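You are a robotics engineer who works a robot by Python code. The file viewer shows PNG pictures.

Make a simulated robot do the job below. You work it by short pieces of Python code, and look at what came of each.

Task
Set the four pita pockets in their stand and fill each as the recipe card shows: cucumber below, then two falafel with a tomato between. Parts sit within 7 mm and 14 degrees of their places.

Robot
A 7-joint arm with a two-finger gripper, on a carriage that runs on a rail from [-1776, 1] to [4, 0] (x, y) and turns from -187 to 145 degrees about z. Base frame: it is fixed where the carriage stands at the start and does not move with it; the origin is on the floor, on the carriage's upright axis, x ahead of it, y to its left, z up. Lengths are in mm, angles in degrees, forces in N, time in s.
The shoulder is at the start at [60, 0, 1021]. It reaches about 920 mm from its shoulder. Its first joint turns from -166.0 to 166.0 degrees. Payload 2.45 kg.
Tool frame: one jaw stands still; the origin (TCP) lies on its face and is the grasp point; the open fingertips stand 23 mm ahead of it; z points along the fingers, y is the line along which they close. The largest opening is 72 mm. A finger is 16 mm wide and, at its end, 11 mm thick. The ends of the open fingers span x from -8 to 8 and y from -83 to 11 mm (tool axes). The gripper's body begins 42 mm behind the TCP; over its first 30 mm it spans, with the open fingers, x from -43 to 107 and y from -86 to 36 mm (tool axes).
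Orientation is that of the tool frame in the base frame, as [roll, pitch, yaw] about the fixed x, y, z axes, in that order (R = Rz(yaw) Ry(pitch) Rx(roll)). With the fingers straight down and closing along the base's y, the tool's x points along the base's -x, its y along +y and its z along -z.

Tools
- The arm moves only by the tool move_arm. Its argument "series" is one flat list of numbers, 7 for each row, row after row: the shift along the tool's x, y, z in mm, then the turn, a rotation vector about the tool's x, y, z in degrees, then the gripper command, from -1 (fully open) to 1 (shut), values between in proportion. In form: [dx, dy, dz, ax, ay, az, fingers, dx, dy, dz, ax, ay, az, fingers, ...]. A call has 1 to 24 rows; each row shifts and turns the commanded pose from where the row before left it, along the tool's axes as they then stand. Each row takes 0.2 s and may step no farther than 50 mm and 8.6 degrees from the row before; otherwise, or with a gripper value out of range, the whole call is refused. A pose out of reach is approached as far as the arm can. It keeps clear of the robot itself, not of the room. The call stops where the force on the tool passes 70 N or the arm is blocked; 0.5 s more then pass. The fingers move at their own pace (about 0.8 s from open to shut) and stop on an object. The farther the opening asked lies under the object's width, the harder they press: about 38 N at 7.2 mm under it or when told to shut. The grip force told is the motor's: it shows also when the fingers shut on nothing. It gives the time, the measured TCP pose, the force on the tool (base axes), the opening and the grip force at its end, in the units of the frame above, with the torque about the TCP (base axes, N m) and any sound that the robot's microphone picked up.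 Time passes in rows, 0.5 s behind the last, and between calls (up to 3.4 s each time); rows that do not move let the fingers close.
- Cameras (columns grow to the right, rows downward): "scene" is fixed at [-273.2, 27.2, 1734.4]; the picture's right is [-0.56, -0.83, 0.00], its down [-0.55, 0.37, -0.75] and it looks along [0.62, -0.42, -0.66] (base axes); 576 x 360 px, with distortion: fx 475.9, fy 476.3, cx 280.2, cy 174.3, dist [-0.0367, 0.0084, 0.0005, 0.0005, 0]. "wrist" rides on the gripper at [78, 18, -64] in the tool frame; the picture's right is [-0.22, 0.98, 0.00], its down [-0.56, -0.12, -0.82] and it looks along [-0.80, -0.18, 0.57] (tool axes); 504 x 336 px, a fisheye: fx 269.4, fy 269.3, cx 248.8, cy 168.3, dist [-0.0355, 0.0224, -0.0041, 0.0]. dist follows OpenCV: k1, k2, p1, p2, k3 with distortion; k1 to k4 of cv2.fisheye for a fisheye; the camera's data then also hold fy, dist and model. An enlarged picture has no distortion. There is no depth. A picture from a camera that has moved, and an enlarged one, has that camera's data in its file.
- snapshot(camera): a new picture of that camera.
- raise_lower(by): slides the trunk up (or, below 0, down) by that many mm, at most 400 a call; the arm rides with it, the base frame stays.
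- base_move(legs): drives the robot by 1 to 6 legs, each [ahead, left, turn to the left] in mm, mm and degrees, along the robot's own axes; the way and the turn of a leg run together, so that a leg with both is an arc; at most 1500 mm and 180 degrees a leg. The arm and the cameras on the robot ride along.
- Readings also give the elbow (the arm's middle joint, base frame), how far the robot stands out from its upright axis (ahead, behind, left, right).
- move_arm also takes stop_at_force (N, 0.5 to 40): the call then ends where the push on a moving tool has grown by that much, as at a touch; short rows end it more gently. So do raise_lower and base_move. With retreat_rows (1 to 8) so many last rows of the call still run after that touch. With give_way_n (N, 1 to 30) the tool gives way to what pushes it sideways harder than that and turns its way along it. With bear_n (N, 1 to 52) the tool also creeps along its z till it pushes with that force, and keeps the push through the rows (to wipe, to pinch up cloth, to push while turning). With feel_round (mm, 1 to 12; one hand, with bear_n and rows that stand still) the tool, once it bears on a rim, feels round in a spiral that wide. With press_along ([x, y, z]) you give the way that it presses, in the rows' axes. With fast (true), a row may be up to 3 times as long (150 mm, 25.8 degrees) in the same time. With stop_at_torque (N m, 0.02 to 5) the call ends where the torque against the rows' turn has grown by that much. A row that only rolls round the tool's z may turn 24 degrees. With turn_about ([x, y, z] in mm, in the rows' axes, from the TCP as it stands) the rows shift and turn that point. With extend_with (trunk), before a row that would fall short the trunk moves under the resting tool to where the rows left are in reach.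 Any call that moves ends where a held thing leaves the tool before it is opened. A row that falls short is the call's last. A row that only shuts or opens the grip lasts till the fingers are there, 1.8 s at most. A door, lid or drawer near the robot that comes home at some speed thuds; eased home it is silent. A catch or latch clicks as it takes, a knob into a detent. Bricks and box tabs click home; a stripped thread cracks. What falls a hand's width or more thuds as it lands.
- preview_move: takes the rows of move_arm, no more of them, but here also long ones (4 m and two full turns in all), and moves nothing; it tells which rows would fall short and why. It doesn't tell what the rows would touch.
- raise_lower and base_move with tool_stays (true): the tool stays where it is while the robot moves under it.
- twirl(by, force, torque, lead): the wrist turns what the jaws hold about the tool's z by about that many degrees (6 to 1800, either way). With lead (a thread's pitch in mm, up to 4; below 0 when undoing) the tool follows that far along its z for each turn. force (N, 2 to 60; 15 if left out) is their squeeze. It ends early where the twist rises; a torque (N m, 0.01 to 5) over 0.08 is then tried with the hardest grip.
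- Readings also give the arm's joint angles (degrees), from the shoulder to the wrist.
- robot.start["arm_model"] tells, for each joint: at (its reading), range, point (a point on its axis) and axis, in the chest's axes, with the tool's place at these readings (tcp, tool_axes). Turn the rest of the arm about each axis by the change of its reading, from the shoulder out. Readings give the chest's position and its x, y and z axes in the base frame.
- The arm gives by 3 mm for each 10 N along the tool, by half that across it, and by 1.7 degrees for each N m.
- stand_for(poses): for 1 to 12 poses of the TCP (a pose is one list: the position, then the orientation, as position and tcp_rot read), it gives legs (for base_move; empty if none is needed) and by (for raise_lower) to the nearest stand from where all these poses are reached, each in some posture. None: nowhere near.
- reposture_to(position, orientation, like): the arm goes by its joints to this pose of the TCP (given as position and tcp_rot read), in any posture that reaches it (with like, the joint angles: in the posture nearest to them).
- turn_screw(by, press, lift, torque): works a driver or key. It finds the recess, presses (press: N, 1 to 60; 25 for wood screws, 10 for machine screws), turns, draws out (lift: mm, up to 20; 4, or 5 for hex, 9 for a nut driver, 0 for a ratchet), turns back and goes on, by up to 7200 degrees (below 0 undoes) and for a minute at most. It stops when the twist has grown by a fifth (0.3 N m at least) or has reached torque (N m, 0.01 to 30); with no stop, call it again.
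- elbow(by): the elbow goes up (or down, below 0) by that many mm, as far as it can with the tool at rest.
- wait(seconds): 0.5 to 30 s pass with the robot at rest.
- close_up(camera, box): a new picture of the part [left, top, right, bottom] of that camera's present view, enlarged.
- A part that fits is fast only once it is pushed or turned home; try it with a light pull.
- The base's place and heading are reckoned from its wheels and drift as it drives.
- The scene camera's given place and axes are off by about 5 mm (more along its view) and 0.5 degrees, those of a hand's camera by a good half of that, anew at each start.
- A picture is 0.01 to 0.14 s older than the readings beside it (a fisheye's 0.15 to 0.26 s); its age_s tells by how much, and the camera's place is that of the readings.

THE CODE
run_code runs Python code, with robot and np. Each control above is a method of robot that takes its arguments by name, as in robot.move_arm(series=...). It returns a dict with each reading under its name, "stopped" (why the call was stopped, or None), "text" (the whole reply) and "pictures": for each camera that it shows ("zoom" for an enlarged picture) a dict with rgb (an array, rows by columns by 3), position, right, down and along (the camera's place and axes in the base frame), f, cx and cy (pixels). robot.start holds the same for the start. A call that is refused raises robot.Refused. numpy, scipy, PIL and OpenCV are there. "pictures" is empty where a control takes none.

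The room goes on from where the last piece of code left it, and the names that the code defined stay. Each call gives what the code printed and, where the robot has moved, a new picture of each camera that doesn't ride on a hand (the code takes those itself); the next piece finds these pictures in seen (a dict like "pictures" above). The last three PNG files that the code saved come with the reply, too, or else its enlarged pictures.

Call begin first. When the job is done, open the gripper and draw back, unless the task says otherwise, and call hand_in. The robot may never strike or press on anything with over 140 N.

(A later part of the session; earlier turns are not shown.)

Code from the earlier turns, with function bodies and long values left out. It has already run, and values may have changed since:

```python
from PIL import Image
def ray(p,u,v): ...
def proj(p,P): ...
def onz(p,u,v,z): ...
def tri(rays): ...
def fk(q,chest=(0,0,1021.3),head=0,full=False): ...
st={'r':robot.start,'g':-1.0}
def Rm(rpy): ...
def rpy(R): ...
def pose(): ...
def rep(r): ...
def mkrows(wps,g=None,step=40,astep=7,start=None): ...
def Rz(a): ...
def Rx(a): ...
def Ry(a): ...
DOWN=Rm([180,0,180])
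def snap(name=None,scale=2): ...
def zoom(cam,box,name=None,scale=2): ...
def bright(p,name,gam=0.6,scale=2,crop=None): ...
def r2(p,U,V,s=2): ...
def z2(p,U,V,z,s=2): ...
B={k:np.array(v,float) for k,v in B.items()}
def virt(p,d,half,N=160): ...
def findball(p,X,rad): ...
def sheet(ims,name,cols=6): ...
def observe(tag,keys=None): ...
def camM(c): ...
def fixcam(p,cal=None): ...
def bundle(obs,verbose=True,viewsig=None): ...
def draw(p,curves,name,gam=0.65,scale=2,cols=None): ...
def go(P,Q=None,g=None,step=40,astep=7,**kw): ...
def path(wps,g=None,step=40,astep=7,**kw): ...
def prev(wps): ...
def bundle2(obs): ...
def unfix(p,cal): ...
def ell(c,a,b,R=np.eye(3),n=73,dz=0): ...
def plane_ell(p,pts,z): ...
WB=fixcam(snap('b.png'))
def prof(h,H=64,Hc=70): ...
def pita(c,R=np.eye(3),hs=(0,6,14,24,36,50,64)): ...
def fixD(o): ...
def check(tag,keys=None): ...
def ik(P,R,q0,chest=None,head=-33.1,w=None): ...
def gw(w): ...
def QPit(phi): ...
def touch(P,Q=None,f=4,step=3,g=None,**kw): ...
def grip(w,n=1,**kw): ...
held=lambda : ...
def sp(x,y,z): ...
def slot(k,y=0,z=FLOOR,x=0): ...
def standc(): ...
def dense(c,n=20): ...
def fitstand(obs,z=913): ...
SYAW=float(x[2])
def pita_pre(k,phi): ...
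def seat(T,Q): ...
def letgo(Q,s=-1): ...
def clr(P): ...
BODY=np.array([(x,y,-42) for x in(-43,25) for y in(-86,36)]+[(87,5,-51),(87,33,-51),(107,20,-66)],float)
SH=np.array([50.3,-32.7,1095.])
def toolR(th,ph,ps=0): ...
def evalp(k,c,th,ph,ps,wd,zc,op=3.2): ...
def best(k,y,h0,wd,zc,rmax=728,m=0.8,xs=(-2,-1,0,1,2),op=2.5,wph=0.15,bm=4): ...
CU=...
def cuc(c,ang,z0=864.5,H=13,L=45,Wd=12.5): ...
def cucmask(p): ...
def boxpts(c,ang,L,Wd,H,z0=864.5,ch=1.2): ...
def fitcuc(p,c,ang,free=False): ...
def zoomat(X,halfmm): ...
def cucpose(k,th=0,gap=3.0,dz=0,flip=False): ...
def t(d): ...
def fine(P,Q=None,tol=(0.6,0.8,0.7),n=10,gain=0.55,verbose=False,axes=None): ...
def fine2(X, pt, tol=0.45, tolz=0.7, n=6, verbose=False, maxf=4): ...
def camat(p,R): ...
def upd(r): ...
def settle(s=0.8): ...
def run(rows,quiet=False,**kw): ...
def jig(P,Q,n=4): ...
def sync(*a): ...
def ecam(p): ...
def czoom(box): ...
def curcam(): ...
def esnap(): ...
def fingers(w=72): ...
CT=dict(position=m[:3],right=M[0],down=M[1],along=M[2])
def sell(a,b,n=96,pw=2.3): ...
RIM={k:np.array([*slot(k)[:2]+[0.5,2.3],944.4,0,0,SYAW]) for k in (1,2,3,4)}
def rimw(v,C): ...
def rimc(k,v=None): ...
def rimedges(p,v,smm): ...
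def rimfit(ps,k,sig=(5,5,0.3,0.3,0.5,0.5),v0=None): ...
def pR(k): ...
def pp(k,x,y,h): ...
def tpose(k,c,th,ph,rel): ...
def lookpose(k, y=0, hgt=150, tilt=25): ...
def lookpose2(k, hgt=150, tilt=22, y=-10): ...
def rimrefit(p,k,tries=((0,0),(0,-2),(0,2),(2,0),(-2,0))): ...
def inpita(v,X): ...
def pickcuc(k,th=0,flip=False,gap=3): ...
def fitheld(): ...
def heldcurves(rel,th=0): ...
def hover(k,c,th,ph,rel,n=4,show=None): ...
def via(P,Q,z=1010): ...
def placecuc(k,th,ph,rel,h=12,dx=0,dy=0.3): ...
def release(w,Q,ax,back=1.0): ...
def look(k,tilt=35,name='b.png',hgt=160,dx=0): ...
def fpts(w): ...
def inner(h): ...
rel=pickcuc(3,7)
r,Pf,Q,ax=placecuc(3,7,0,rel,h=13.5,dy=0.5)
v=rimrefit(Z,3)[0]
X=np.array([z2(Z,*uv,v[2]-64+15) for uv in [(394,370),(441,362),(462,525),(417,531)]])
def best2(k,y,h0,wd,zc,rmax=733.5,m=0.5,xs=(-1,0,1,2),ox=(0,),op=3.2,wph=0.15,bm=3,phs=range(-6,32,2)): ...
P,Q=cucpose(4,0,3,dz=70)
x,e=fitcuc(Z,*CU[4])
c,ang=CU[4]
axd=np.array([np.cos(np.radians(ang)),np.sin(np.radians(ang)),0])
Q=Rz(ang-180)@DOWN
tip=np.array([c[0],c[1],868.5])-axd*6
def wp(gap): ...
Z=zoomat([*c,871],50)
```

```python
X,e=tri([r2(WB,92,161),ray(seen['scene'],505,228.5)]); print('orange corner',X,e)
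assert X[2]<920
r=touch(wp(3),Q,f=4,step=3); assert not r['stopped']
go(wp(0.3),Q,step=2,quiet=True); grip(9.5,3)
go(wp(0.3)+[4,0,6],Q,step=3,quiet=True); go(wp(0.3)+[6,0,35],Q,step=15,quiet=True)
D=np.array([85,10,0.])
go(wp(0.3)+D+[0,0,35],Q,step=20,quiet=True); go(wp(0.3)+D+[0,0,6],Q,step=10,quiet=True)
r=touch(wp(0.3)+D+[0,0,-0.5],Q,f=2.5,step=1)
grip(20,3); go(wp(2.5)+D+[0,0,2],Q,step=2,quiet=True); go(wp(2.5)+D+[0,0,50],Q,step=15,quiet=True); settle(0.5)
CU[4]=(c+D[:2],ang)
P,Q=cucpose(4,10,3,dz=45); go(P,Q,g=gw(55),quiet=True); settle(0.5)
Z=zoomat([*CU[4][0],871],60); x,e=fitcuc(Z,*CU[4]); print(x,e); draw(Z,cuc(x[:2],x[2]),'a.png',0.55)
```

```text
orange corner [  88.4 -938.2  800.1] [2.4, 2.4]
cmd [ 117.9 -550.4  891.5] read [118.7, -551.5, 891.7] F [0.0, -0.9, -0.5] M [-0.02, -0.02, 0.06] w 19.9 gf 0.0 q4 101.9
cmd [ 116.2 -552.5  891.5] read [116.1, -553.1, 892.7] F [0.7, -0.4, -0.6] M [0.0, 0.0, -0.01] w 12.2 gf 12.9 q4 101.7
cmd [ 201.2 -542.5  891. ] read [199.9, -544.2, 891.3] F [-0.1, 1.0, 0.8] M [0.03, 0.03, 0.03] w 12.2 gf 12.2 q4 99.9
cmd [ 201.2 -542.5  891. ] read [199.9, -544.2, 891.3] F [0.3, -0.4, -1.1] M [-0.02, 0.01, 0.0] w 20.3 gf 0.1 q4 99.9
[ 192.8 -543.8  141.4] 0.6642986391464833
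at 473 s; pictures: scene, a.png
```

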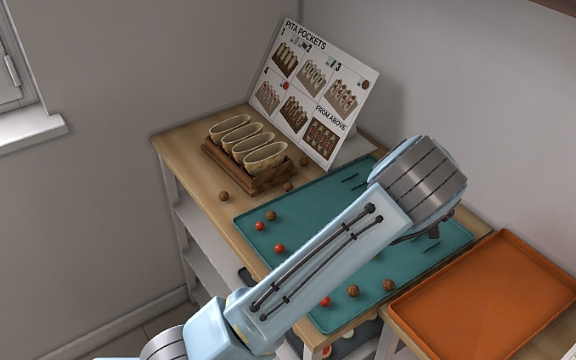

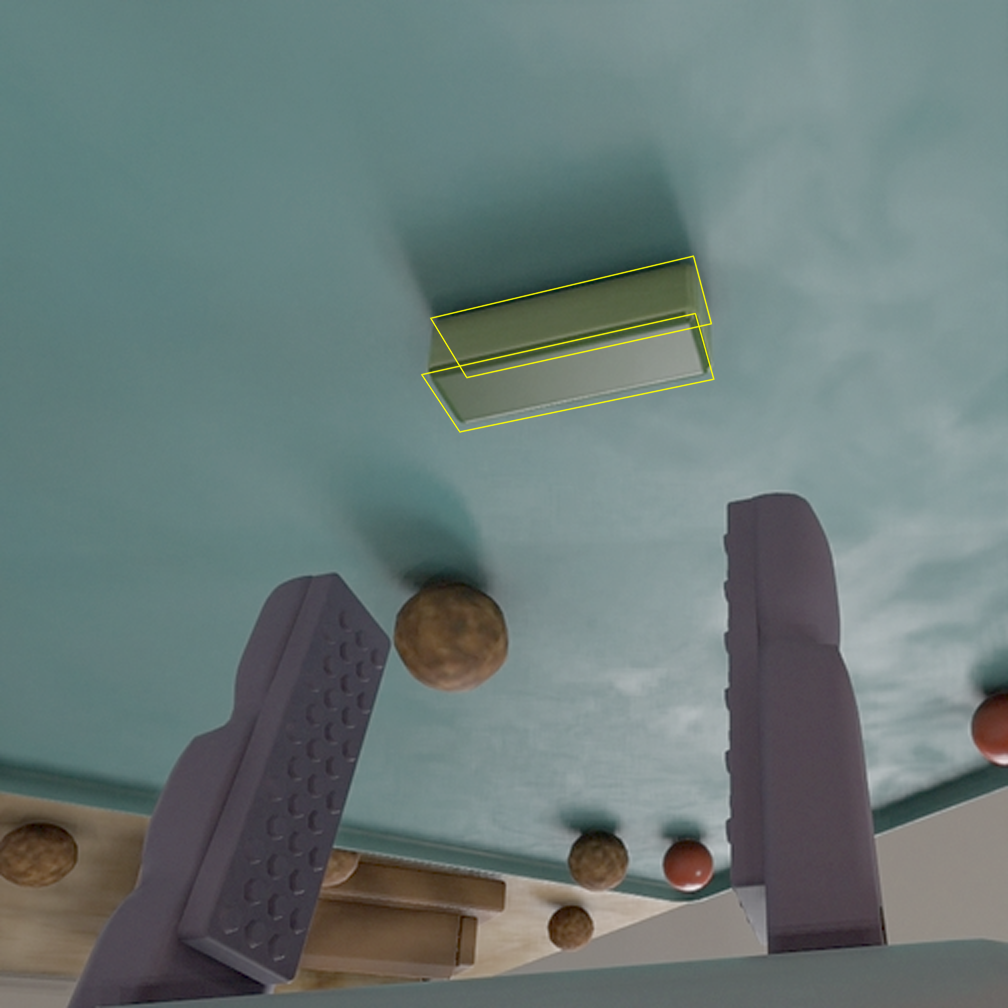

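```python
CU[4]=(x[:2],x[2])
_cp=cucpose
def cucpose(k,th=0,gap=3.0,dz=0,flip=False):
    P,R=_cp(k,th,gap,dz,flip); return P-R[:,0]*2.3+[0,0,-0.1],R
rel=pickcuc(4,10); cucpose=_cp
Z=fitheld(); draw(Z,heldcurves(rel,10)+fingers(44.9),'c.png',0.55)
rel[1]=-22.5
QS=Rz(SYAW)@DOWN; P=slot(1,y=24,z=990)
via(P,QS); jig(P,QS,5)
Z=czoom([95,10,360,230]); cs=[]
for k in(1,2,3,4):
    v,n,e=rimrefit(Z,k); print(k,v,n,round(e,2)); cs+=rimc(k,v)
draw(Z,cs,'a.png',0.6)
```

```text
stick [ 192.2 -544.8  141. ] 1.9 [ 191.1 -545.5  139.7   44.1   12.1   14. ]
cmd [ 173.3 -531.8  894.1] read [172.7, -532.1, 895.0] F [-0.5, -0.1, 0.7] M [0.01, 0.02, 0.01] w 45.2 gf 18.5 q4 99.5
in hand [  2.4 -22.9  23.5]
1 [ 558.  -484.6  946.1   -0.1    1.4    2.4] 134 0.11
2 [ 612.1 -480.8  946.    -0.     0.7    2.6] 122 0.1
3 [ 666.6 -477.3  945.9   -0.5    0.4    4.4] 148 0.1
4 [ 722.3 -469.9  945.9   -0.5    0.1    3.5] 145 0.15
at 495 s; pictures: scene, c.png, a.png
```

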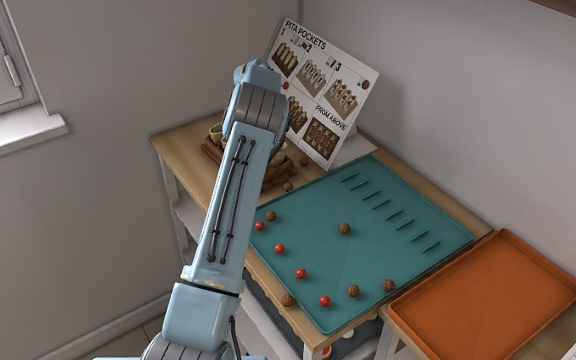

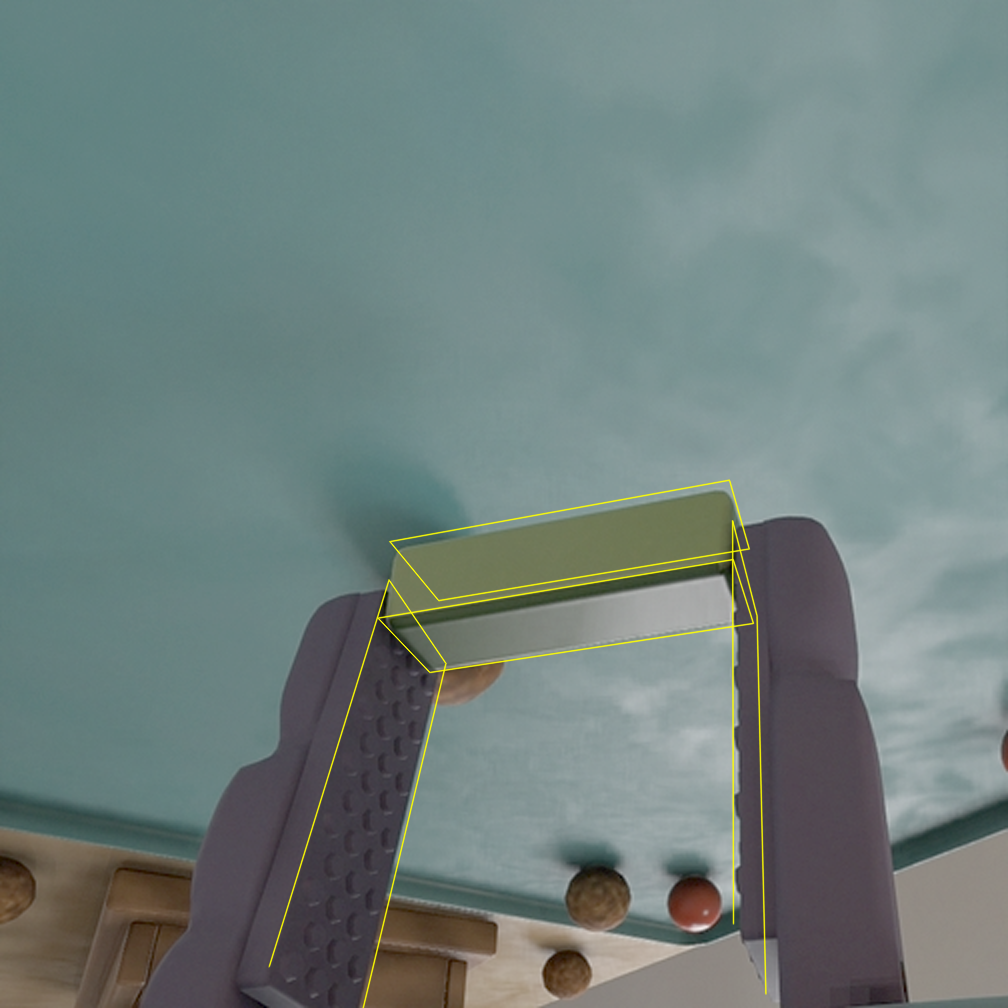

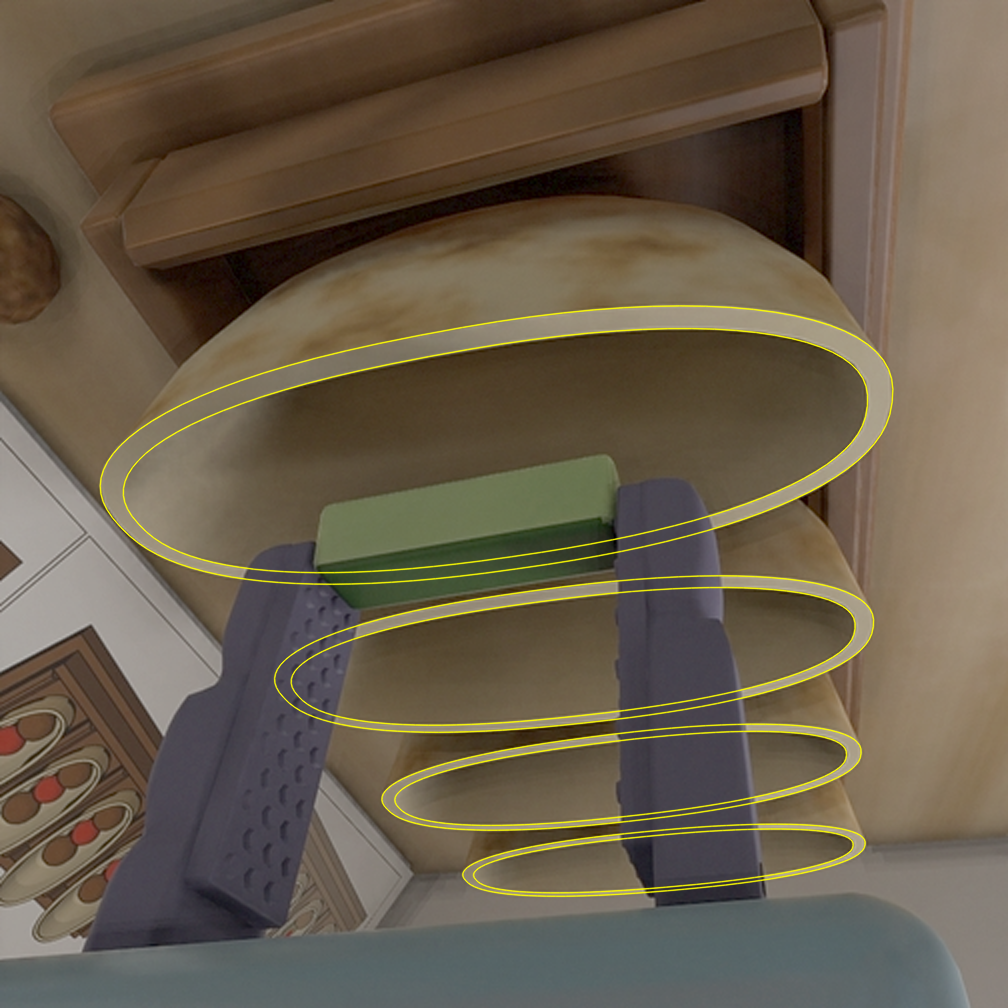

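```python
for k in(1,2,3,4): RIM[k]=rimrefit(Z,k)[0]
rel=np.array([1.8,-22.5,23.4])
for rm in (732,733.5):
    b=best2(4,1.5,9,45,23.4,ox=(1.8,),rmax=rm,op=4,m=0.8); print(np.round(b,1))
    _,dh,th,ph,dx,_,_=b
    Pf,Q=tpose(4,(dx,1.5,9+dh),th,ph,rel); ax=-Q[:,2]
    print(Pf,prev([(Pf+ax*65,Q),(Pf,Q)]),ik(Pf,Q,st['r']['joint angles'])[0])
```

```text
[ 21.3  17.3  11.   14.    2.    1.8 731.5]
[ 719.9 -441.2  925.4] every row is in reach [  0.5  79.5  18.7  23.3 -46.4  73.  -48.8]
[ 19.6  16.1  13.   10.    2.    1.8 733.4]
[ 719.1 -442.5  925.9] every row is in reach [  1.5  81.1  21.   19.6 -44.2  76.  -53. ]
at 495 s; pictures: scene
```

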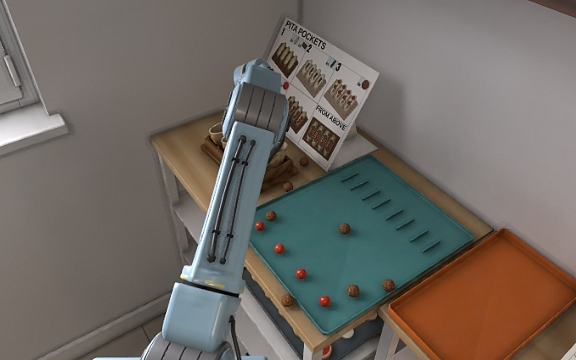

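```python
def pathclr(k,c,th,ph,rel,w,slant):
    R=toolR(th,ph); t0=np.array(c,float)-R@np.array(rel); a=-R[:,2]/-R[2,2]; a=a*np.array([slant,slant,1])
    F=fpts(w)@R.T
    return np.array([clr(F+t0+a*d).min() for d in (0,5,10,20,30,40,50)]),pR(k)@a
def enter(k,c,th,ph,rel,w,slant=0.5,hh=82,show='a.png',f=2.5):
    cl,a=pathclr(k,c,th,ph,rel,w,slant); print('clear',cl)
    Pf,Q=tpose(k,c,th,ph,rel); H=Pf+a*(hh-c[2])
    c0,Rc=st['cmd']
    wps=[([c0[0],c0[1],max(c0[2],1010)],Rc),(H+a*15,Q),(H,Q)]
    t=prev(wps+[(Pf,Q)]); assert 'every row' in t,t
    path(wps,step=30,quiet=True); settle(0.5); jig(H,Q,5)
    Z=zoomat(pp(k,0,0,64),95); v,nn,e=rimrefit(Z,k); print('rim',k,v,nn,round(e,2),'moved',v[:3]-RIM[k][:3])
    if show: draw(Z,rimc(k,v),show,0.6)
    assert nn>70 and e<0.35 and np.linalg.norm(v[:3]-RIM[k][:3])<6
    RIM[k]=v; Pf,Q=tpose(k,c,th,ph,rel)
    t=prev([(Pf,Q)]); assert 'every row' in t,t
    go(Pf+a*(74-c[2]),Q,step=10,quiet=True)
    r=touch(Pf+a*12,Q,f=3,step=4,quiet=True)
    if not r['stopped']: r=touch(Pf,Q,f=f,step=1.5)
    return r,Pf,Q,a
r,Pf,Q,a=enter(4,(1.5,1.5,25.5),12,12,rel,48.5)
W=esnap(); draw(W,rimc(4),'b.png',0.6)
```

```text
clear [0.3 1.1 2.  3.7 5.7 7.8 9.7]
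rim 4 [ 722.4 -470.8  945.8   -0.5    1.     3.6] 133 0.1 moved [ 0.1 -0.9 -0.1]
cmd [ 718.7 -442.8  925.4] read [719.9, -442.2, 925.0] F [0.2, -0.9, 0.2] M [0.03, 0.04, 0.01] w 44.9 gf 18.7 q4 23.8
at 509 s; pictures: scene, a.png, b.png
```

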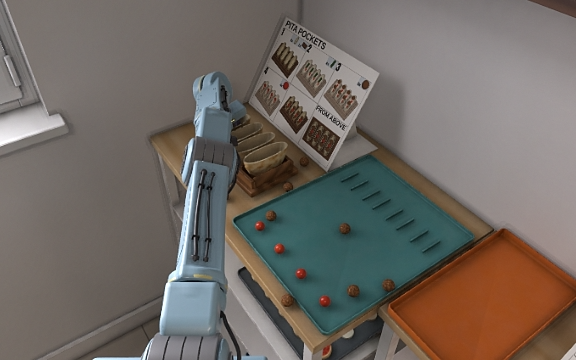

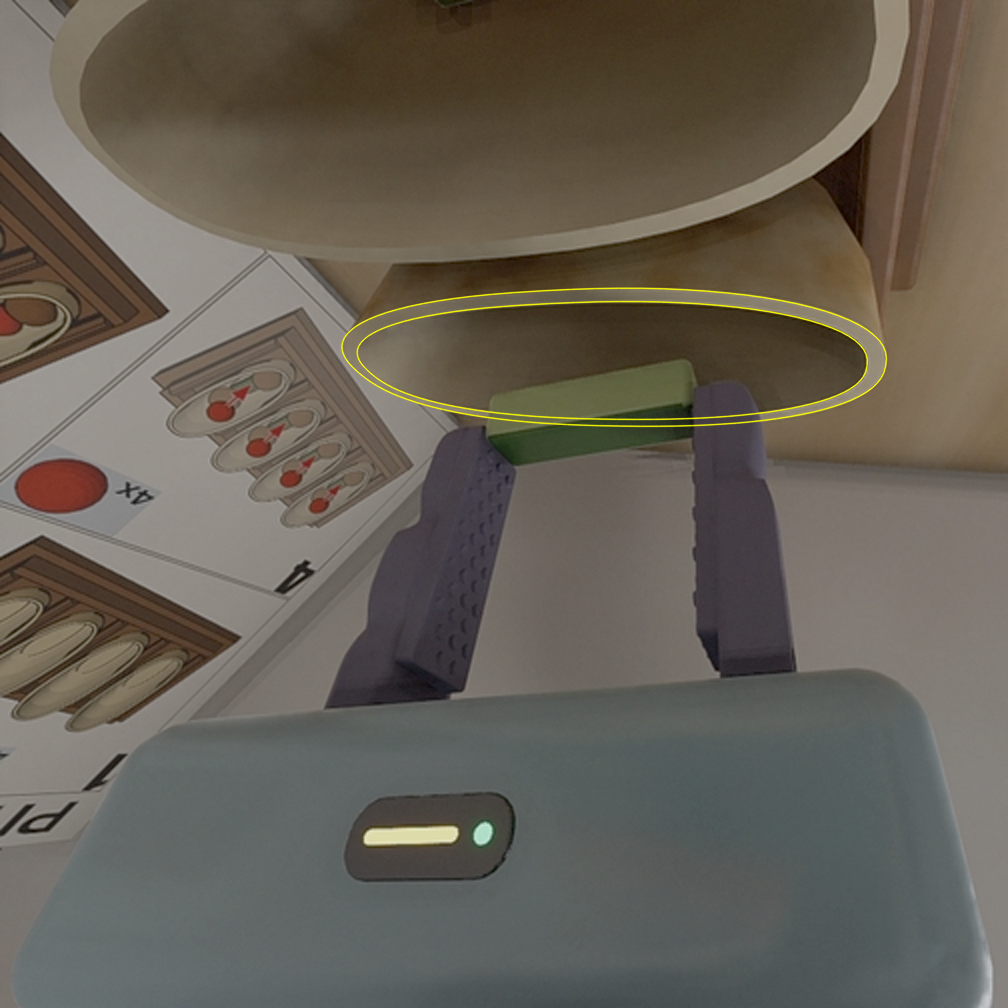

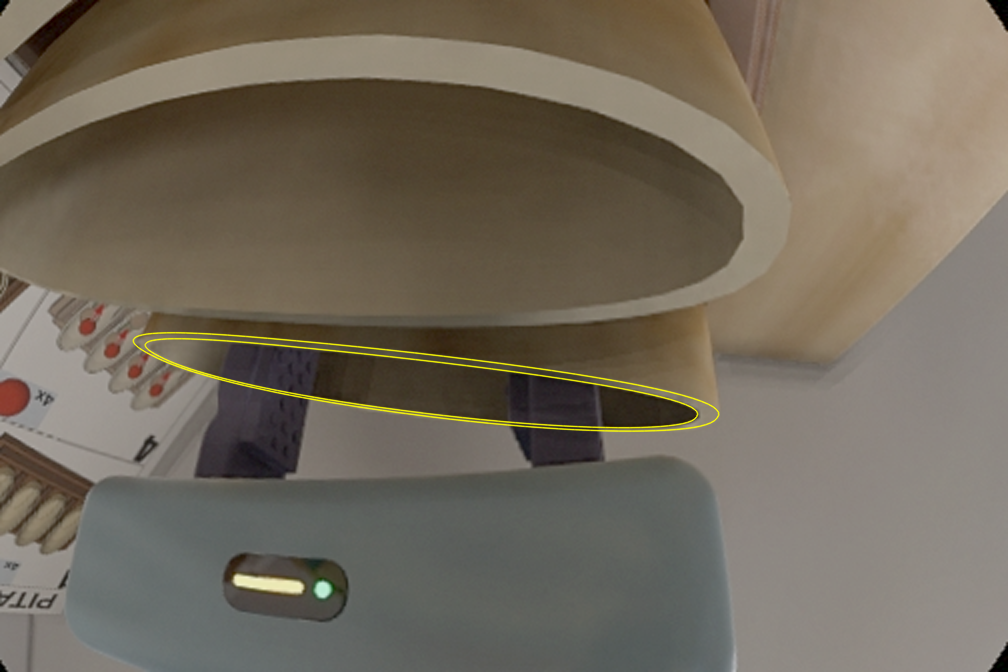

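```python
r=run([[0,0,0,0,0,0,gw(48.5)]]); W1_=esnap(); print(r['time'])
r=robot.wait(seconds=0.5); print(r['width'],r['time']); W=esnap()
Image.fromarray(np.vstack([draw(W1_,rimc(4),None,0.6)[250:500],draw(W,rimc(4),None,0.6)[250:500]])).save('a.png')
c=st['cmd'][0].copy()
go(c+a*6,Q,step=2,quiet=True); go(c+a*70,Q,step=10,quiet=True); settle(0.5)
go(c+a*70+[-40,10,15],Q,quiet=True)
Z=look(4,tilt=42,dx=-12)
```

```text
cmd [ 718.7 -442.8  925.4] read [719.9, -442.4, 925.1] F [0.9, 0.5, 0.2] M [0.03, 0.04, 0.0] w 48.9 gf 0.4 q4 23.9
509.4
48.9 509.9
Traceback (most recent call last):
  File "code74", line 8, in <module>
    Z=look(4,tilt=42,dx=-12)
  File "code65", line 32, in look
    t=prev([(P,Q)]); assert 'every row' in t,t
                            ^^^^^^^^^^^^^^^^
AssertionError: would fall short: row 2 (row 2: the arm is stretched; short by 36.0 mm and 44.0 degrees; no clear posture reaches the last pose from here; it does with the tool turned by [1.0, -22.0, 20.0] degrees about the base axes; with extend_with the robot looks for a place from which the rows are in reach)
at 514 s; pictures: scene, a.png
```

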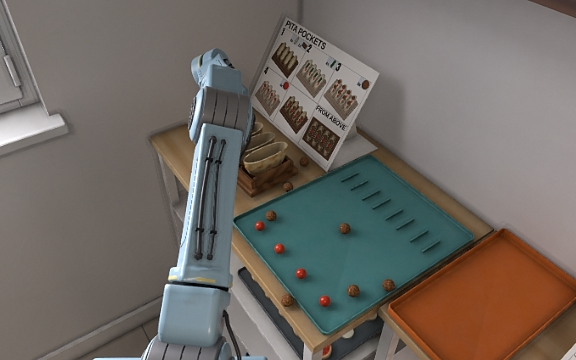

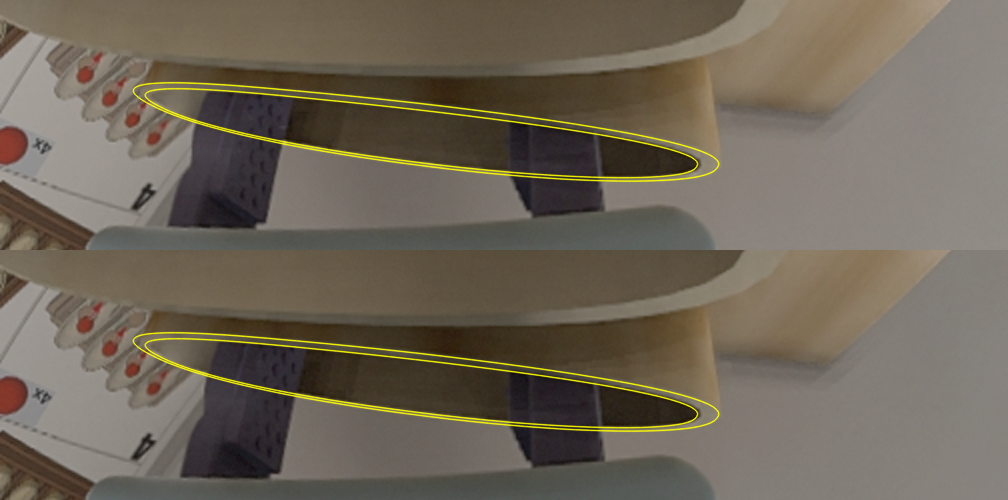

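```python
def lookfar(k,az=-15,tilt=35,hgt=165,name='b.png',dx=0,half=85):
    R=Rz(az)@Rz(180)@Ry(tilt)@DOWN
    P=pp(k,dx,0,64+hgt)-R@CT['position']
    c,Rc=st['cmd']; wps=[]
    if Rc[0,0]<0.3:
        wps=[([min(c[0],560),max(c[1],-450),1040],Rz(-30)@Ry(-10)@DOWN),([560,-440,1040],Rz(-110)@DOWN)]
    wps+=[(P+[0,0,15],R),(P,R)]
    t=prev(wps); assert 'every row' in t,t
    path(wps,g=-1,quiet=True); settle(0.5); jig(P,R,3)
    Z=zoomat(pp(k,0,0,45),half); bright(Z,name,0.5); return Z
Z=lookfar(4); print(st['r']['joint angles'])
for k in(3,4): print(k,rimrefit(Z,k))
```

```text
[-2.2, 58.6, -9.7, 58.1, 24.3, 39.5, 127.4]
3 (array([ 665.8, -476.1,  945.3,   -0.6,   -2.9,    5.2]), 149, 0.13144322622194446)
4 (array([ 720.9, -468.6,  945.3,   -0.3,   -8. ,    5.5]), 173, 0.14855244644576218)
at 526 s; pictures: scene, b.png
```

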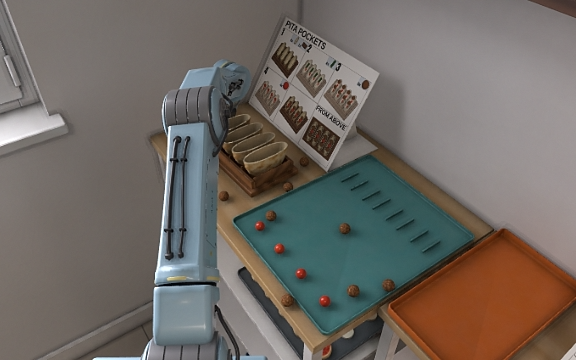

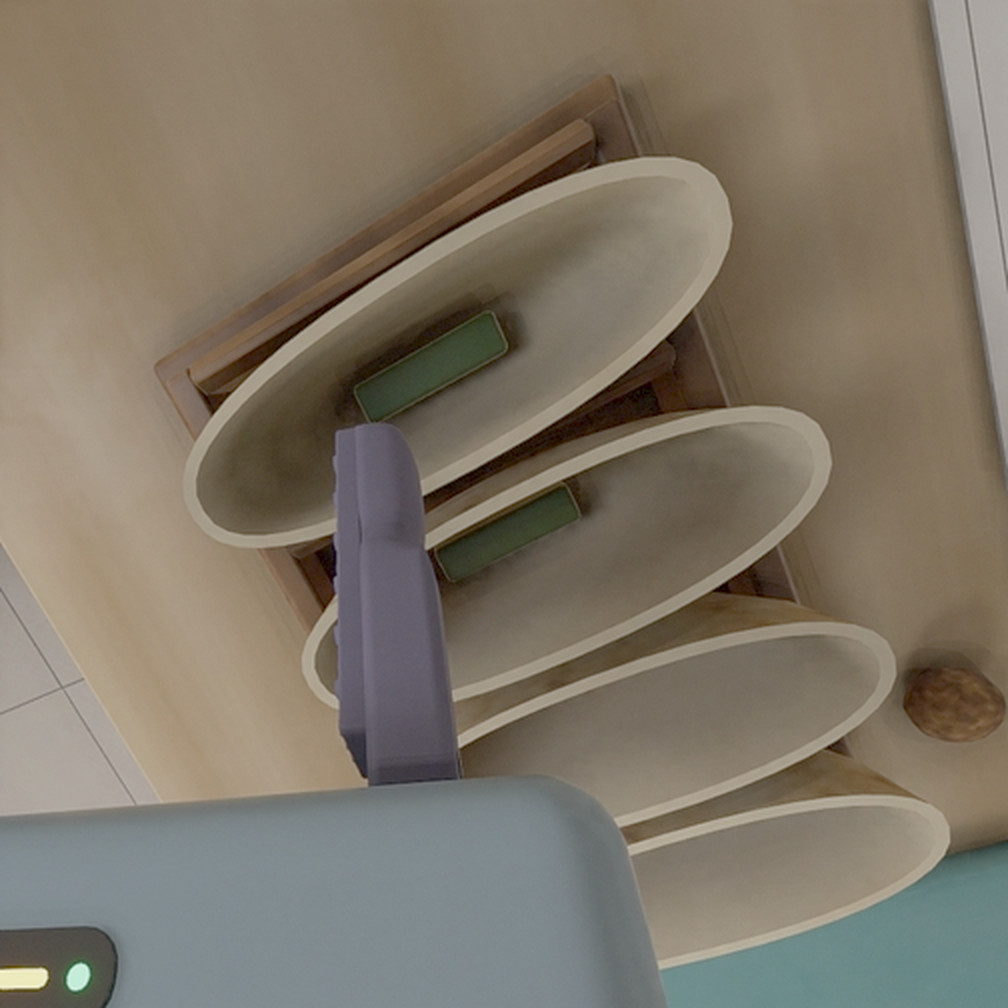

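```python
def rimflat(p,k):
    bst=None
    for d in ((0,0),(0,-2),(0,2),(2,0),(-2,0)):
        v0=RIM[k].copy(); v0[:2]+=d; v0[2]=945.8; v0[3:5]=0
        v,n,e=rimfit([p],k,v0=v0,sig=(8,8,1,0.05,0.05,3))
        if bst is None or n/(e+0.1)>bst[1]/(bst[2]+0.1): bst=(v,n,e)
    return bst
vs={k:rimflat(Z,k) for k in(2,3,4)}
for k in vs: print(k,vs[k])
X=np.array([z2(Z,*uv,vs[4][0][2]-64+15) for uv in [(353,388),(491,309),(510,349),(370,423)]]); print(inpita(vs[4][0],X),inpita(vs[4][0],X.mean(0)))
d4=np.array([z2(Z,192,373,913.5),z2(Z,585,123,913.5)]); print(d4,d4.mean(0),inpita(vs[4][0],d4.mean(0)),np.linalg.norm(d4[0]-d4[1]))
cn=np.array([z2(Z,154,367,881.5),z2(Z,609,76,881.5)]); print(cn,inpita(vs[4][0],cn.mean(0)))
draw(Z,sum([rimc(k,vs[k][0]) for k in vs],[]),'a.png',0.5)
# overshoot test with empty fingers: rows that move a hair so that the call ends early
for w0,w1 in [(26,30),(26,32),(26,35)]:
    grip(w0,3,quiet=True); robot.wait(seconds=1)
    r=robot.move_arm(series=[0,0,0,0,0,0,gw(w1)],); t0=r['time']; print(w0,w1,r['width'],end=' '); st['g']=gw(w1)
    Zt=zoom('wrist',[130,70,300,240]); r=robot.wait(seconds=1); Zu=zoom('wrist',[130,70,300,240]); print(r['width'])
    d=np.abs(Zt['rgb'].astype(int)-Zu['rgb']).max(2)>25; print('changed px per row',np.median(d[250:450].sum(1)))
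```

```text
2 (array([ 609.8, -481.1,  942.2,   -0. ,   -0. ,    2.5]), 117, 0.1473492239435075)
3 (array([ 665.9, -476.3,  944.8,    0. ,   -0. ,    4.9]), 145, 0.21408982151713926)
4 (array([ 721.3, -468.7,  944.9,   -0. ,   -0. ,    5.5]), 172, 0.18858436681191854)
[[  7.6  20.3  15. ]
 [  6.2 -24.5  15. ]
 [ -6.2 -24.5  15. ]
 [ -4.   20.8  15. ]] [ 0.9 -2.  15. ]
[[ 749.7 -409.2  913.5]
 [ 757.9 -524.   913.5]] [ 753.8 -466.6  913.5] [32.5 -1.  32.6] 115.12718566564826
[[ 761.  -388.8  881.5]
 [ 770.8 -542.   881.5]] [44.7 -1.   0.6]
26 30 29.9 29.9
changed px per row 7.0
26 32 31.9 31.9
changed px per row 14.0
26 35 34.7 35.6
changed px per row 7.0
at 536 s; pictures: scene, a.png
```

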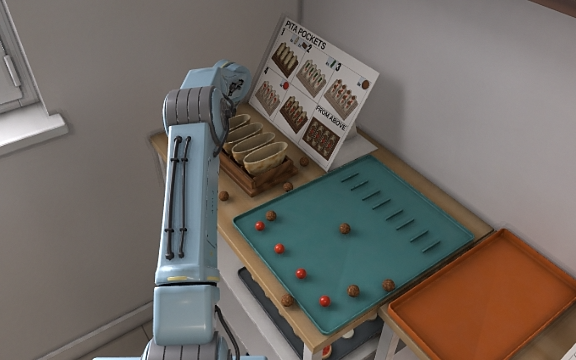

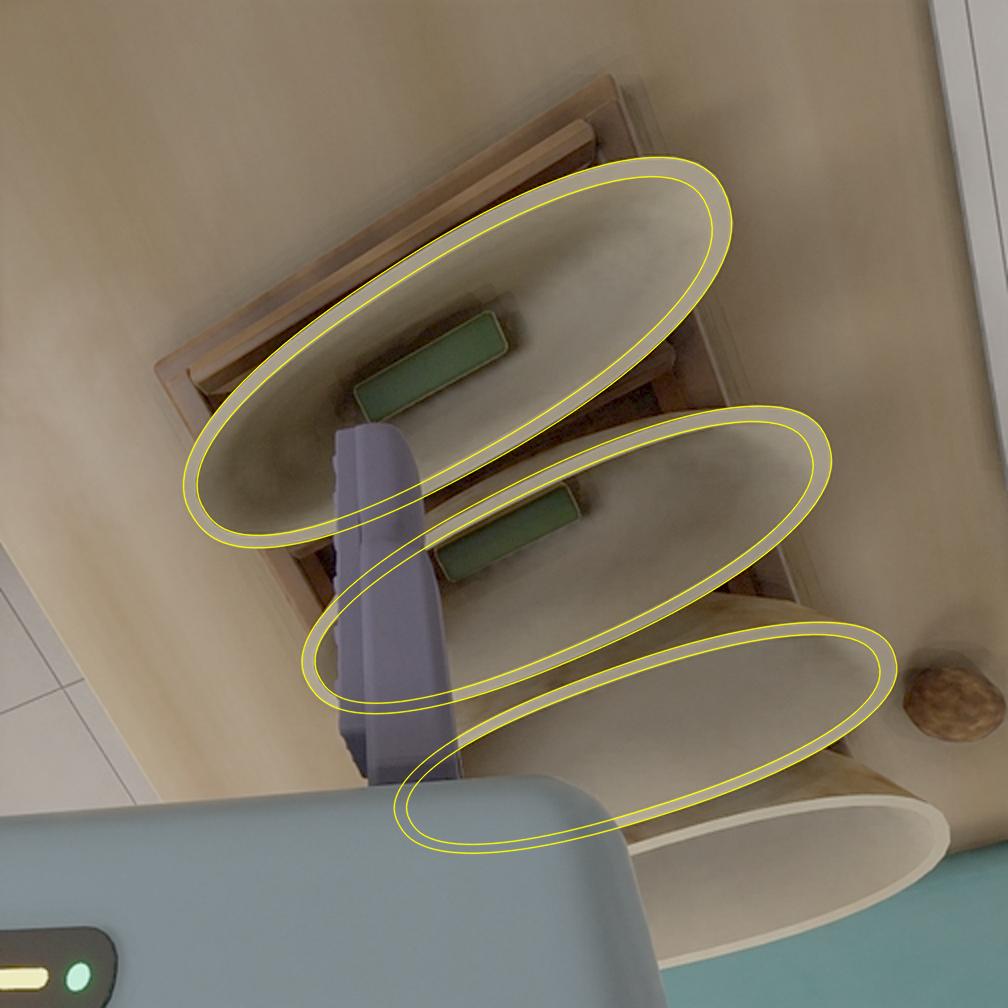

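```python
RIM[4][:2]=vs[4][0][:2]+[0.7,-1]; RIM[4][5]=5.3
def backfromfar():
    c,Rc=st['cmd']
    wps=[([min(c[0],600),c[1],1040],Rz(-150)@Ry(15)@DOWN),([560,-440,1040],Rz(-80)@DOWN),([560,-440,1020],Rz(SYAW)@DOWN)]
    t=prev(wps); assert 'every row' in t,t
    path(wps,quiet=True); settle(0.5)
def rimtrack(k,v0):
    Z=czoom([40,60,440,336]) if False else esnap()
    bst=None
    for d in (0,1.5):
        v,n,e=rimfit([Z],k,v0=v0+[0,d,0,0,0,0],sig=(3,8,2,2,1,2))
        if bst is None or n/(e+0.1)>bst[1]/(bst[2]+0.1): bst=(v,n,e)
    return bst,Z
def nudge(k,dy,th=0):
    relb=[0,11,23]   # back of the fixed fingertip
    grip(3,3,quiet=True)
    r,Pf,Q,a=enter(k,(0,42,27),th,0,relb,3,slant=0.7,hh=78,show=None)
    assert not r['stopped']
    robot.wait(seconds=0.6); (v0,n,e),Z=rimtrack(k,RIM[k]); print('start',v0,n,round(e,2)); v=v0; y=0
    while y<15:
        moved=(v[:3]-v0[:3])@pR(k)[:,1]
        if moved>dy-0.5: break
        y+=2.0 if (moved<0.4 and y<4) else min(1.2,max(0.6,dy-moved))
        go(Pf+pR(k)[:,1]*y,Q,quiet=True); r=robot.wait(seconds=0.7); st['r']=r
        (v,n,e),Z=rimtrack(k,v); print(round(y,1),v,n,round(e,2),r['mean force'])
        if np.linalg.norm(r['mean force'])>2: break
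    draw(Z,rimc(k,v),'a.png',0.6)
    go(Pf,Q,step=3,quiet=True); robot.wait(seconds=0.6); (v,n,e),Z=rimtrack(k,v); print('after',v,v[:3]-v0[:3])
    RIM[k][:3]+=v[:3]-v0[:3]
    go(Pf+a*60,Q,step=10,quiet=True); settle(0.5)
backfromfar()
nudge(3,2.8,5)
```

```text
clear [ 4.9  5.3  5.6  6.5  7.1  7.8 14. ]
rim 3 [ 667.2 -477.8  945.7   -0.5    1.1    4.7] 162 0.1 moved [ 0.6 -0.6 -0.2]
cmd [ 662.3 -447.3  931.4] read [663.0, -446.1, 931.6] F [-1.0, -0.9, -0.3] M [-0.01, 0.04, 0.02] w 3.9 gf 0.1 q4 28.6
start [ 666.3 -478.   944.7   -0.3    0.6    4.7] 152 0.11
2.0 [ 666.4 -477.9  945.    -0.3    0.6    4.6] 151 0.12 [0.0, 0.36, 0.07]
4.0 [ 665.9 -478.1  944.5   -0.3    0.5    4.6] 150 0.13 [-0.08, -0.08, -0.24]
5.2 [ 666.5 -477.5  944.7   -0.2    0.7    4.7] 148 0.13 [0.14, -0.41, 0.15]
6.4 [ 666.3 -477.7  944.9   -0.2    0.5    4.6] 147 0.11 [-0.26, 0.16, -0.03]
7.6 [ 666.7 -477.7  944.8   -0.3    0.6    4.7] 146 0.12 [-0.1, -0.04, 0.24]
8.8 [ 667.1 -476.9  944.7   -0.4    0.6    4.8] 147 0.14 [0.2, -0.01, 0.06]
10.0 [ 666.3 -475.6  944.8   -0.6    0.8    4. ] 147 0.14 [-0.04, -0.38, 0.16]
after [ 666.1 -476.3  945.2   -0.4    0.7    3.8] [-0.1  1.8  0.5]
at 571 s; pictures: scene, a.png
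```

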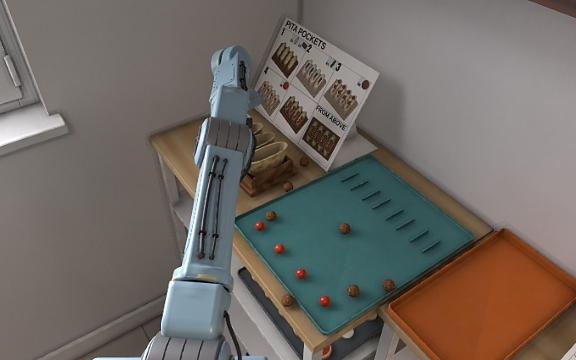

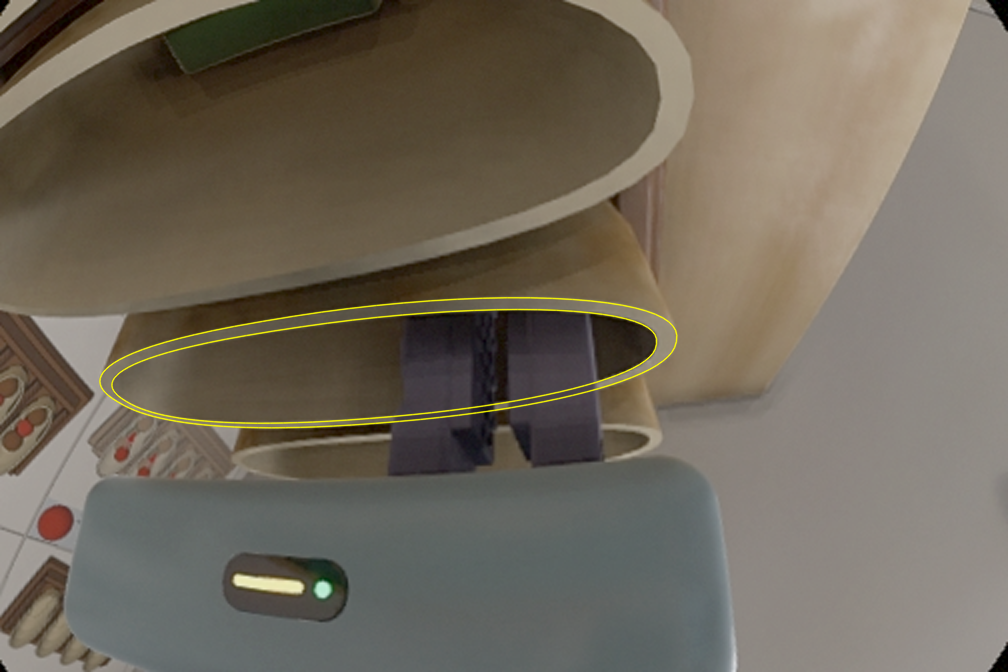

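```python
nudge(2,3.4,0)
nudge(1,3.2,0)
Z1_=lookfar(2,az=3.7,tilt=30,hgt=190,half=130,dx=10)
vs={k:rimflat(Z1_,k) for k in(1,2,3)}
for k in vs: print(k,vs[k])
```

```text
clear [ 5.6  7.   8.1  9.5 10.4 11.2 16.9]
rim 2 [ 611.8 -480.8  945.8    0.1    1.4    2.4] 162 0.11 moved [-0.2  0.  -0.2]
cmd [ 610.1 -449.8  931.8] read [610.6, -448.9, 931.4] F [0.4, -0.4, -0.5] M [-0.01, -0.03, -0.01] w 3.9 gf 0.0 q4 48.9
start [ 611.7 -481.7  945.5    0.2    0.8    2.7] 148 0.11
2.0 [ 611.8 -481.3  945.3    0.3    0.9    2.7] 153 0.12 [0.22, 0.08, -0.19]
3.2 [ 611.7 -481.9  945.4    0.3    0.8    2.7] 156 0.1 [-0.02, -0.02, 0.1]
5.2 [ 611.7 -481.5  945.4    0.3    0.9    2.7] 157 0.11 [0.09, 0.02, -0.12]
6.4 [ 611.2 -481.1  945.2    0.2    0.9    2.6] 156 0.11 [0.34, -0.11, 0.09]
7.6 [ 611.3 -481.2  945.2    0.2    0.9    2.6] 150 0.1 [0.18, -0.13, -0.28]
8.8 [ 611.4 -480.   945.4   -0.2    0.8    2.6] 152 0.12 [0.35, -0.47, 0.49]
10.0 [ 611.2 -478.7  945.5   -0.5    0.6    2.8] 154 0.12 [0.13, -0.21, 0.24]
after [ 611.7 -479.4  945.3    0.1    0.7    2.6] [-0.   2.3 -0.2]
clear [ 5.6  7.   8.1  9.5 10.4 11.2 16.9]
rim 1 [ 557.1 -484.8  946.1   -0.3    1.9    2.2] 162 0.14 moved [-0.9 -0.2  0. ]
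cmd [ 555.3 -454.   932. ] read [555.3, -454.8, 932.4] F [-0.6, 1.0, 0.0] M [-0.01, 0.01, 0.03] w 3.9 gf 0.0 q4 65.4
start [ 557.  -484.8  946.3   -0.1    1.2    2.3] 130 0.09
2.0 [ 557.1 -484.7  946.    -0.2    1.2    2.2] 129 0.08 [0.02, 0.05, -0.22]
4.0 [ 557.2 -484.   946.    -0.2    1.2    2.3] 126 0.13 [0.23, 0.22, 0.1]
5.2 [ 557.1 -484.5  946.1   -0.2    1.2    2.1] 130 0.13 [0.27, 0.21, -0.1]
6.4 [ 556.6 -484.1  946.1   -0.3    1.2    2.1] 131 0.14 [0.08, 0.05, 0.53]
7.6 [ 556.8 -484.3  946.    -0.3    1.3    2. ] 126 0.13 [0.28, 0.16, -0.02]
8.8 [ 556.9 -483.8  945.9   -0.4    1.2    2. ] 125 0.14 [-0.35, 0.01, 0.04]
10.0 [ 556.6 -482.4  946.3   -1.     0.9    2.2] 128 0.13 [-0.3, -0.06, 0.48]
10.8 [ 556.7 -481.6  946.2   -1.     0.9    2.1] 128 0.14 [-0.05, -0.32, 0.02]
after [ 556.9 -483.4  945.5   -0.5    1.     2.1] [-0.1  1.4 -0.7]
1 (array([ 556.5, -482.6,  945.7,   -0. ,   -0. ,    2.4]), 153, 0.16016286901763374)
2 (array([ 610.7, -478.4,  945.8,   -0. ,   -0. ,    2.4]), 170, 0.2125328803627766)
3 (array([ 665.1, -475.4,  945.9,   -0. ,    0. ,    4.3]), 124, 0.23277409505052774)
at 635 s; pictures: scene, a.png, b.png
```

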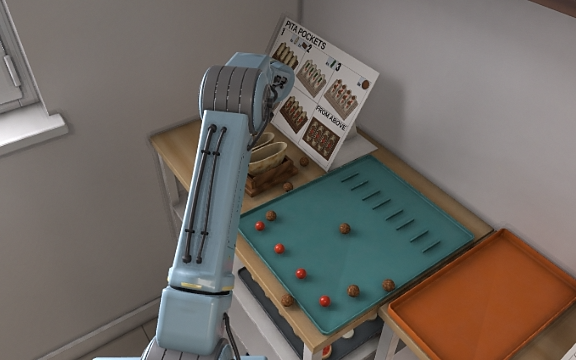

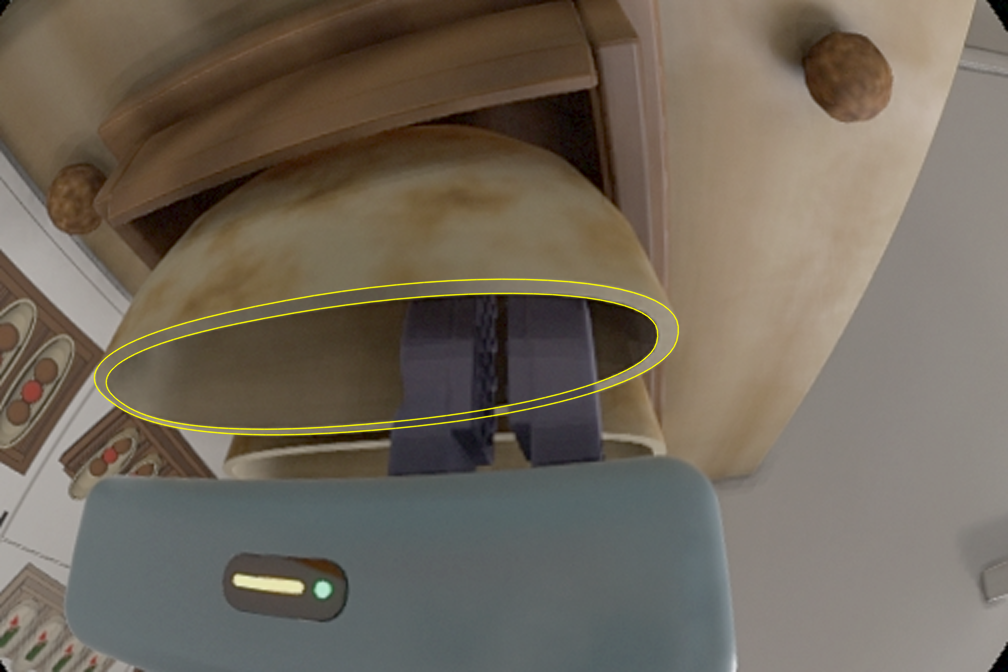

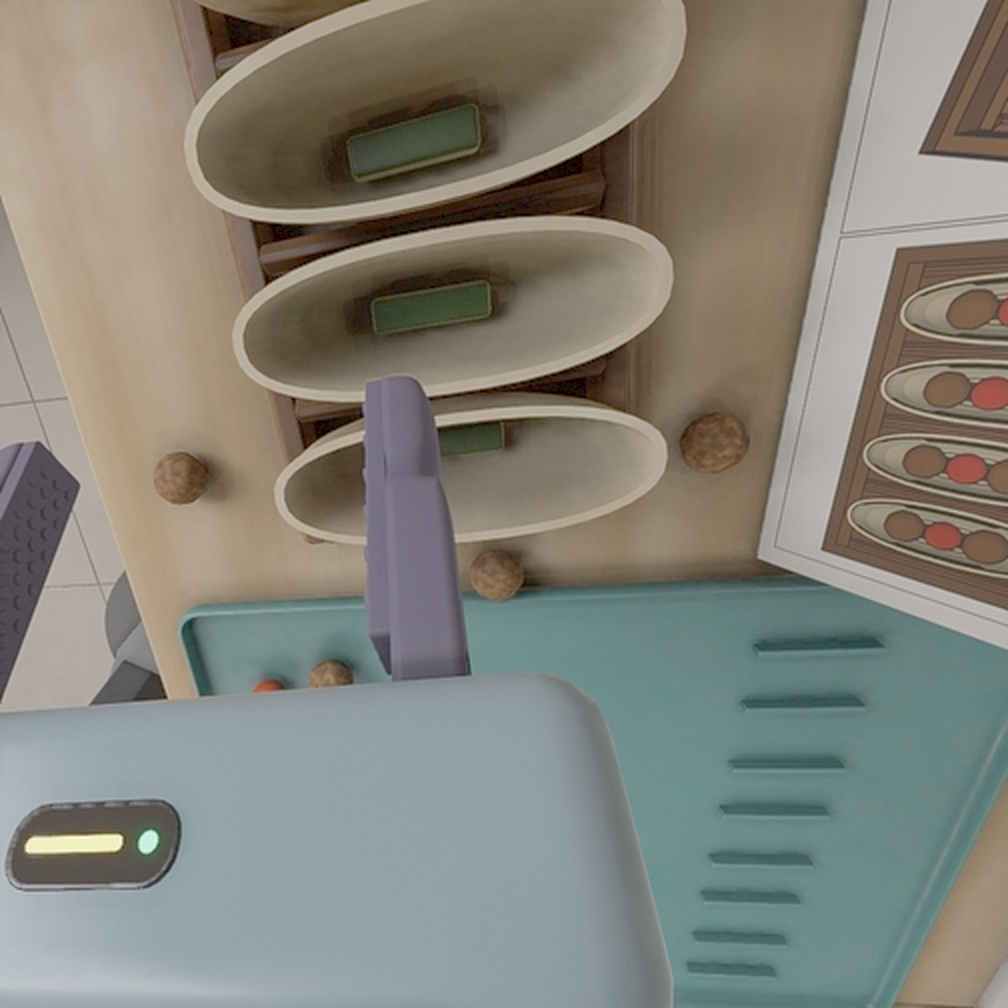

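```python
Z=Z1_
dv={1:[(297,411),(603,366)],2:[(262,260),(604,184)]}
for i in dv:
    d=np.array([z2(Z,*uv,913.5) for uv in dv[i]]); print('div',i,d.mean(0),np.linalg.norm(d[0]-d[1]),[inpita(vs[k][0],d.mean(0)) for k in (i,i+1)])
for k,c in {2:[(372,303),(490,280),(492,315),(375,335)],3:[(346,139),(476,103),(483,145),(353,182)]}.items():
    X=np.array([z2(Z,*uv,vs[k][0][2]-64+15) for uv in c]); print(k,inpita(vs[k][0],X.mean(0)))
print(inpita(vs[1][0],np.array([z2(Z,503,421,896.8),z2(Z,505,448,896.8)])))
RAD={'f':13.3,'t':11.45}
def measball(key,X=None,show=None):
    X=B[key] if X is None else X; rad=RAD[key[0]]
    Z=zoomat(X,36); D,ar,q,vis=findball(Z,X,rad)
    Xr=Z['position']+D*rad/np.sin(np.arctan(ar)); Xz=Z['position']+D*(X[2]-Z['position'][2])/D[2]
    if show: Image.fromarray(vis).resize((480,480)).save(show)
    return Xz,Xr,q
def ballpose(key,R,gap,depth,dz=0,ox=0):
    return B[key]+[0,0,dz]-R@np.array([ox,-RAD[key[0]]-gap,23-depth])
def pickball(key,R,depth=4.5,gap=3,open_extra=8,sq=3.5,ox=0,z=1010,approach=None):
    rad=RAD[key[0]]
    ax=-R[:,2] if approach is None else np.array(approach,float)
    H=ballpose(key,R,gap,depth,ox=ox)+ax*26
    c,Rc=st['cmd']
    wps=[([c[0],c[1],max(z,c[2])],Rc),([H[0],H[1],z],R),(H+ax*20,R)]
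    t=prev(wps+[(H-ax*26,R)]); assert 'every row' in t,t
    path(wps,g=gw(2*rad+open_extra),step=30,quiet=True); settle(0.5); jig(H,R,4)
    Xz,Xr,q=measball(key); print(key,Xz,Xr,'q %.2f'%q,'moved',Xz-B[key]); assert q>0.6 and np.linalg.norm(Xz-B[key])<5
    B[key]=Xz
    P=ballpose(key,R,gap,depth,ox=ox)
    r=touch(P,R,f=3.5,step=3,quiet=True); assert not r['stopped']
    go(ballpose(key,R,0.4,depth,ox=ox),R,step=2,quiet=True)
    r=grip(2*rad-0.8-sq,3)
    go(st['cmd'][0]+ax*8,R,step=3,quiet=True); go(st['cmd'][0]+ax*40,R,step=15,quiet=True); r=settle()
    p,Rr=st['cmd']; X0=p+Rr@np.array([ox,-rad,23-depth]); Z=zoomat(X0,36); D,ar,q,vis=findball(Z,X0,rad)
    # the ball's centre lies on the mid plane between the pads
    o=Rr.T@(Z['position']-p); d=Rr.T@D; Xr=o+d*rad/np.sin(np.arctan(ar))
    Xx=o+d*(ox-o[0])/d[0]
    print('in hand',Xr,Xx,'q %.2f'%q,'w',r['width'])
    return Xr,vis
backfromfar()
rel,vis=pickball('f5',Rz(SYAW)@DOWN); Image.fromarray(vis).resize((480,480)).save('a.png')
```

```text
div 1 [ 582.2 -479.1  913.5] 116.17600160132324 [array([25.8,  2.4, 31.8]), array([-28.4,   0.6,  31.7])]
div 2 [ 638.4 -475.5  913.5] 116.8947156096726 [array([27.9,  1.8, 31.7]), array([-26.6,   1.9,  31.6])]
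2 [-0.1  2.  15. ]
3 [-0.2  1.8 15. ]
[[  6.4 -21.   15.1]
 [ -5.3 -21.2  15.1]]
f5 [ 277.7 -529.9  877.8] [ 278.3 -530.1  877. ] q 1.00 moved [-2. -1.  0.]
cmd [ 276.8 -516.2  896.3] read [277.2, -516.8, 895.1] F [-0.3, -0.5, -0.5] M [-0.02, 0.0, -0.02] w 24.5 gf 11.2 q4 99.7
in hand [ -0.1 -13.   19.2] [  0.  -12.9  19.1] q 0.85 w 24.5
at 659 s; pictures: scene, a.png
```

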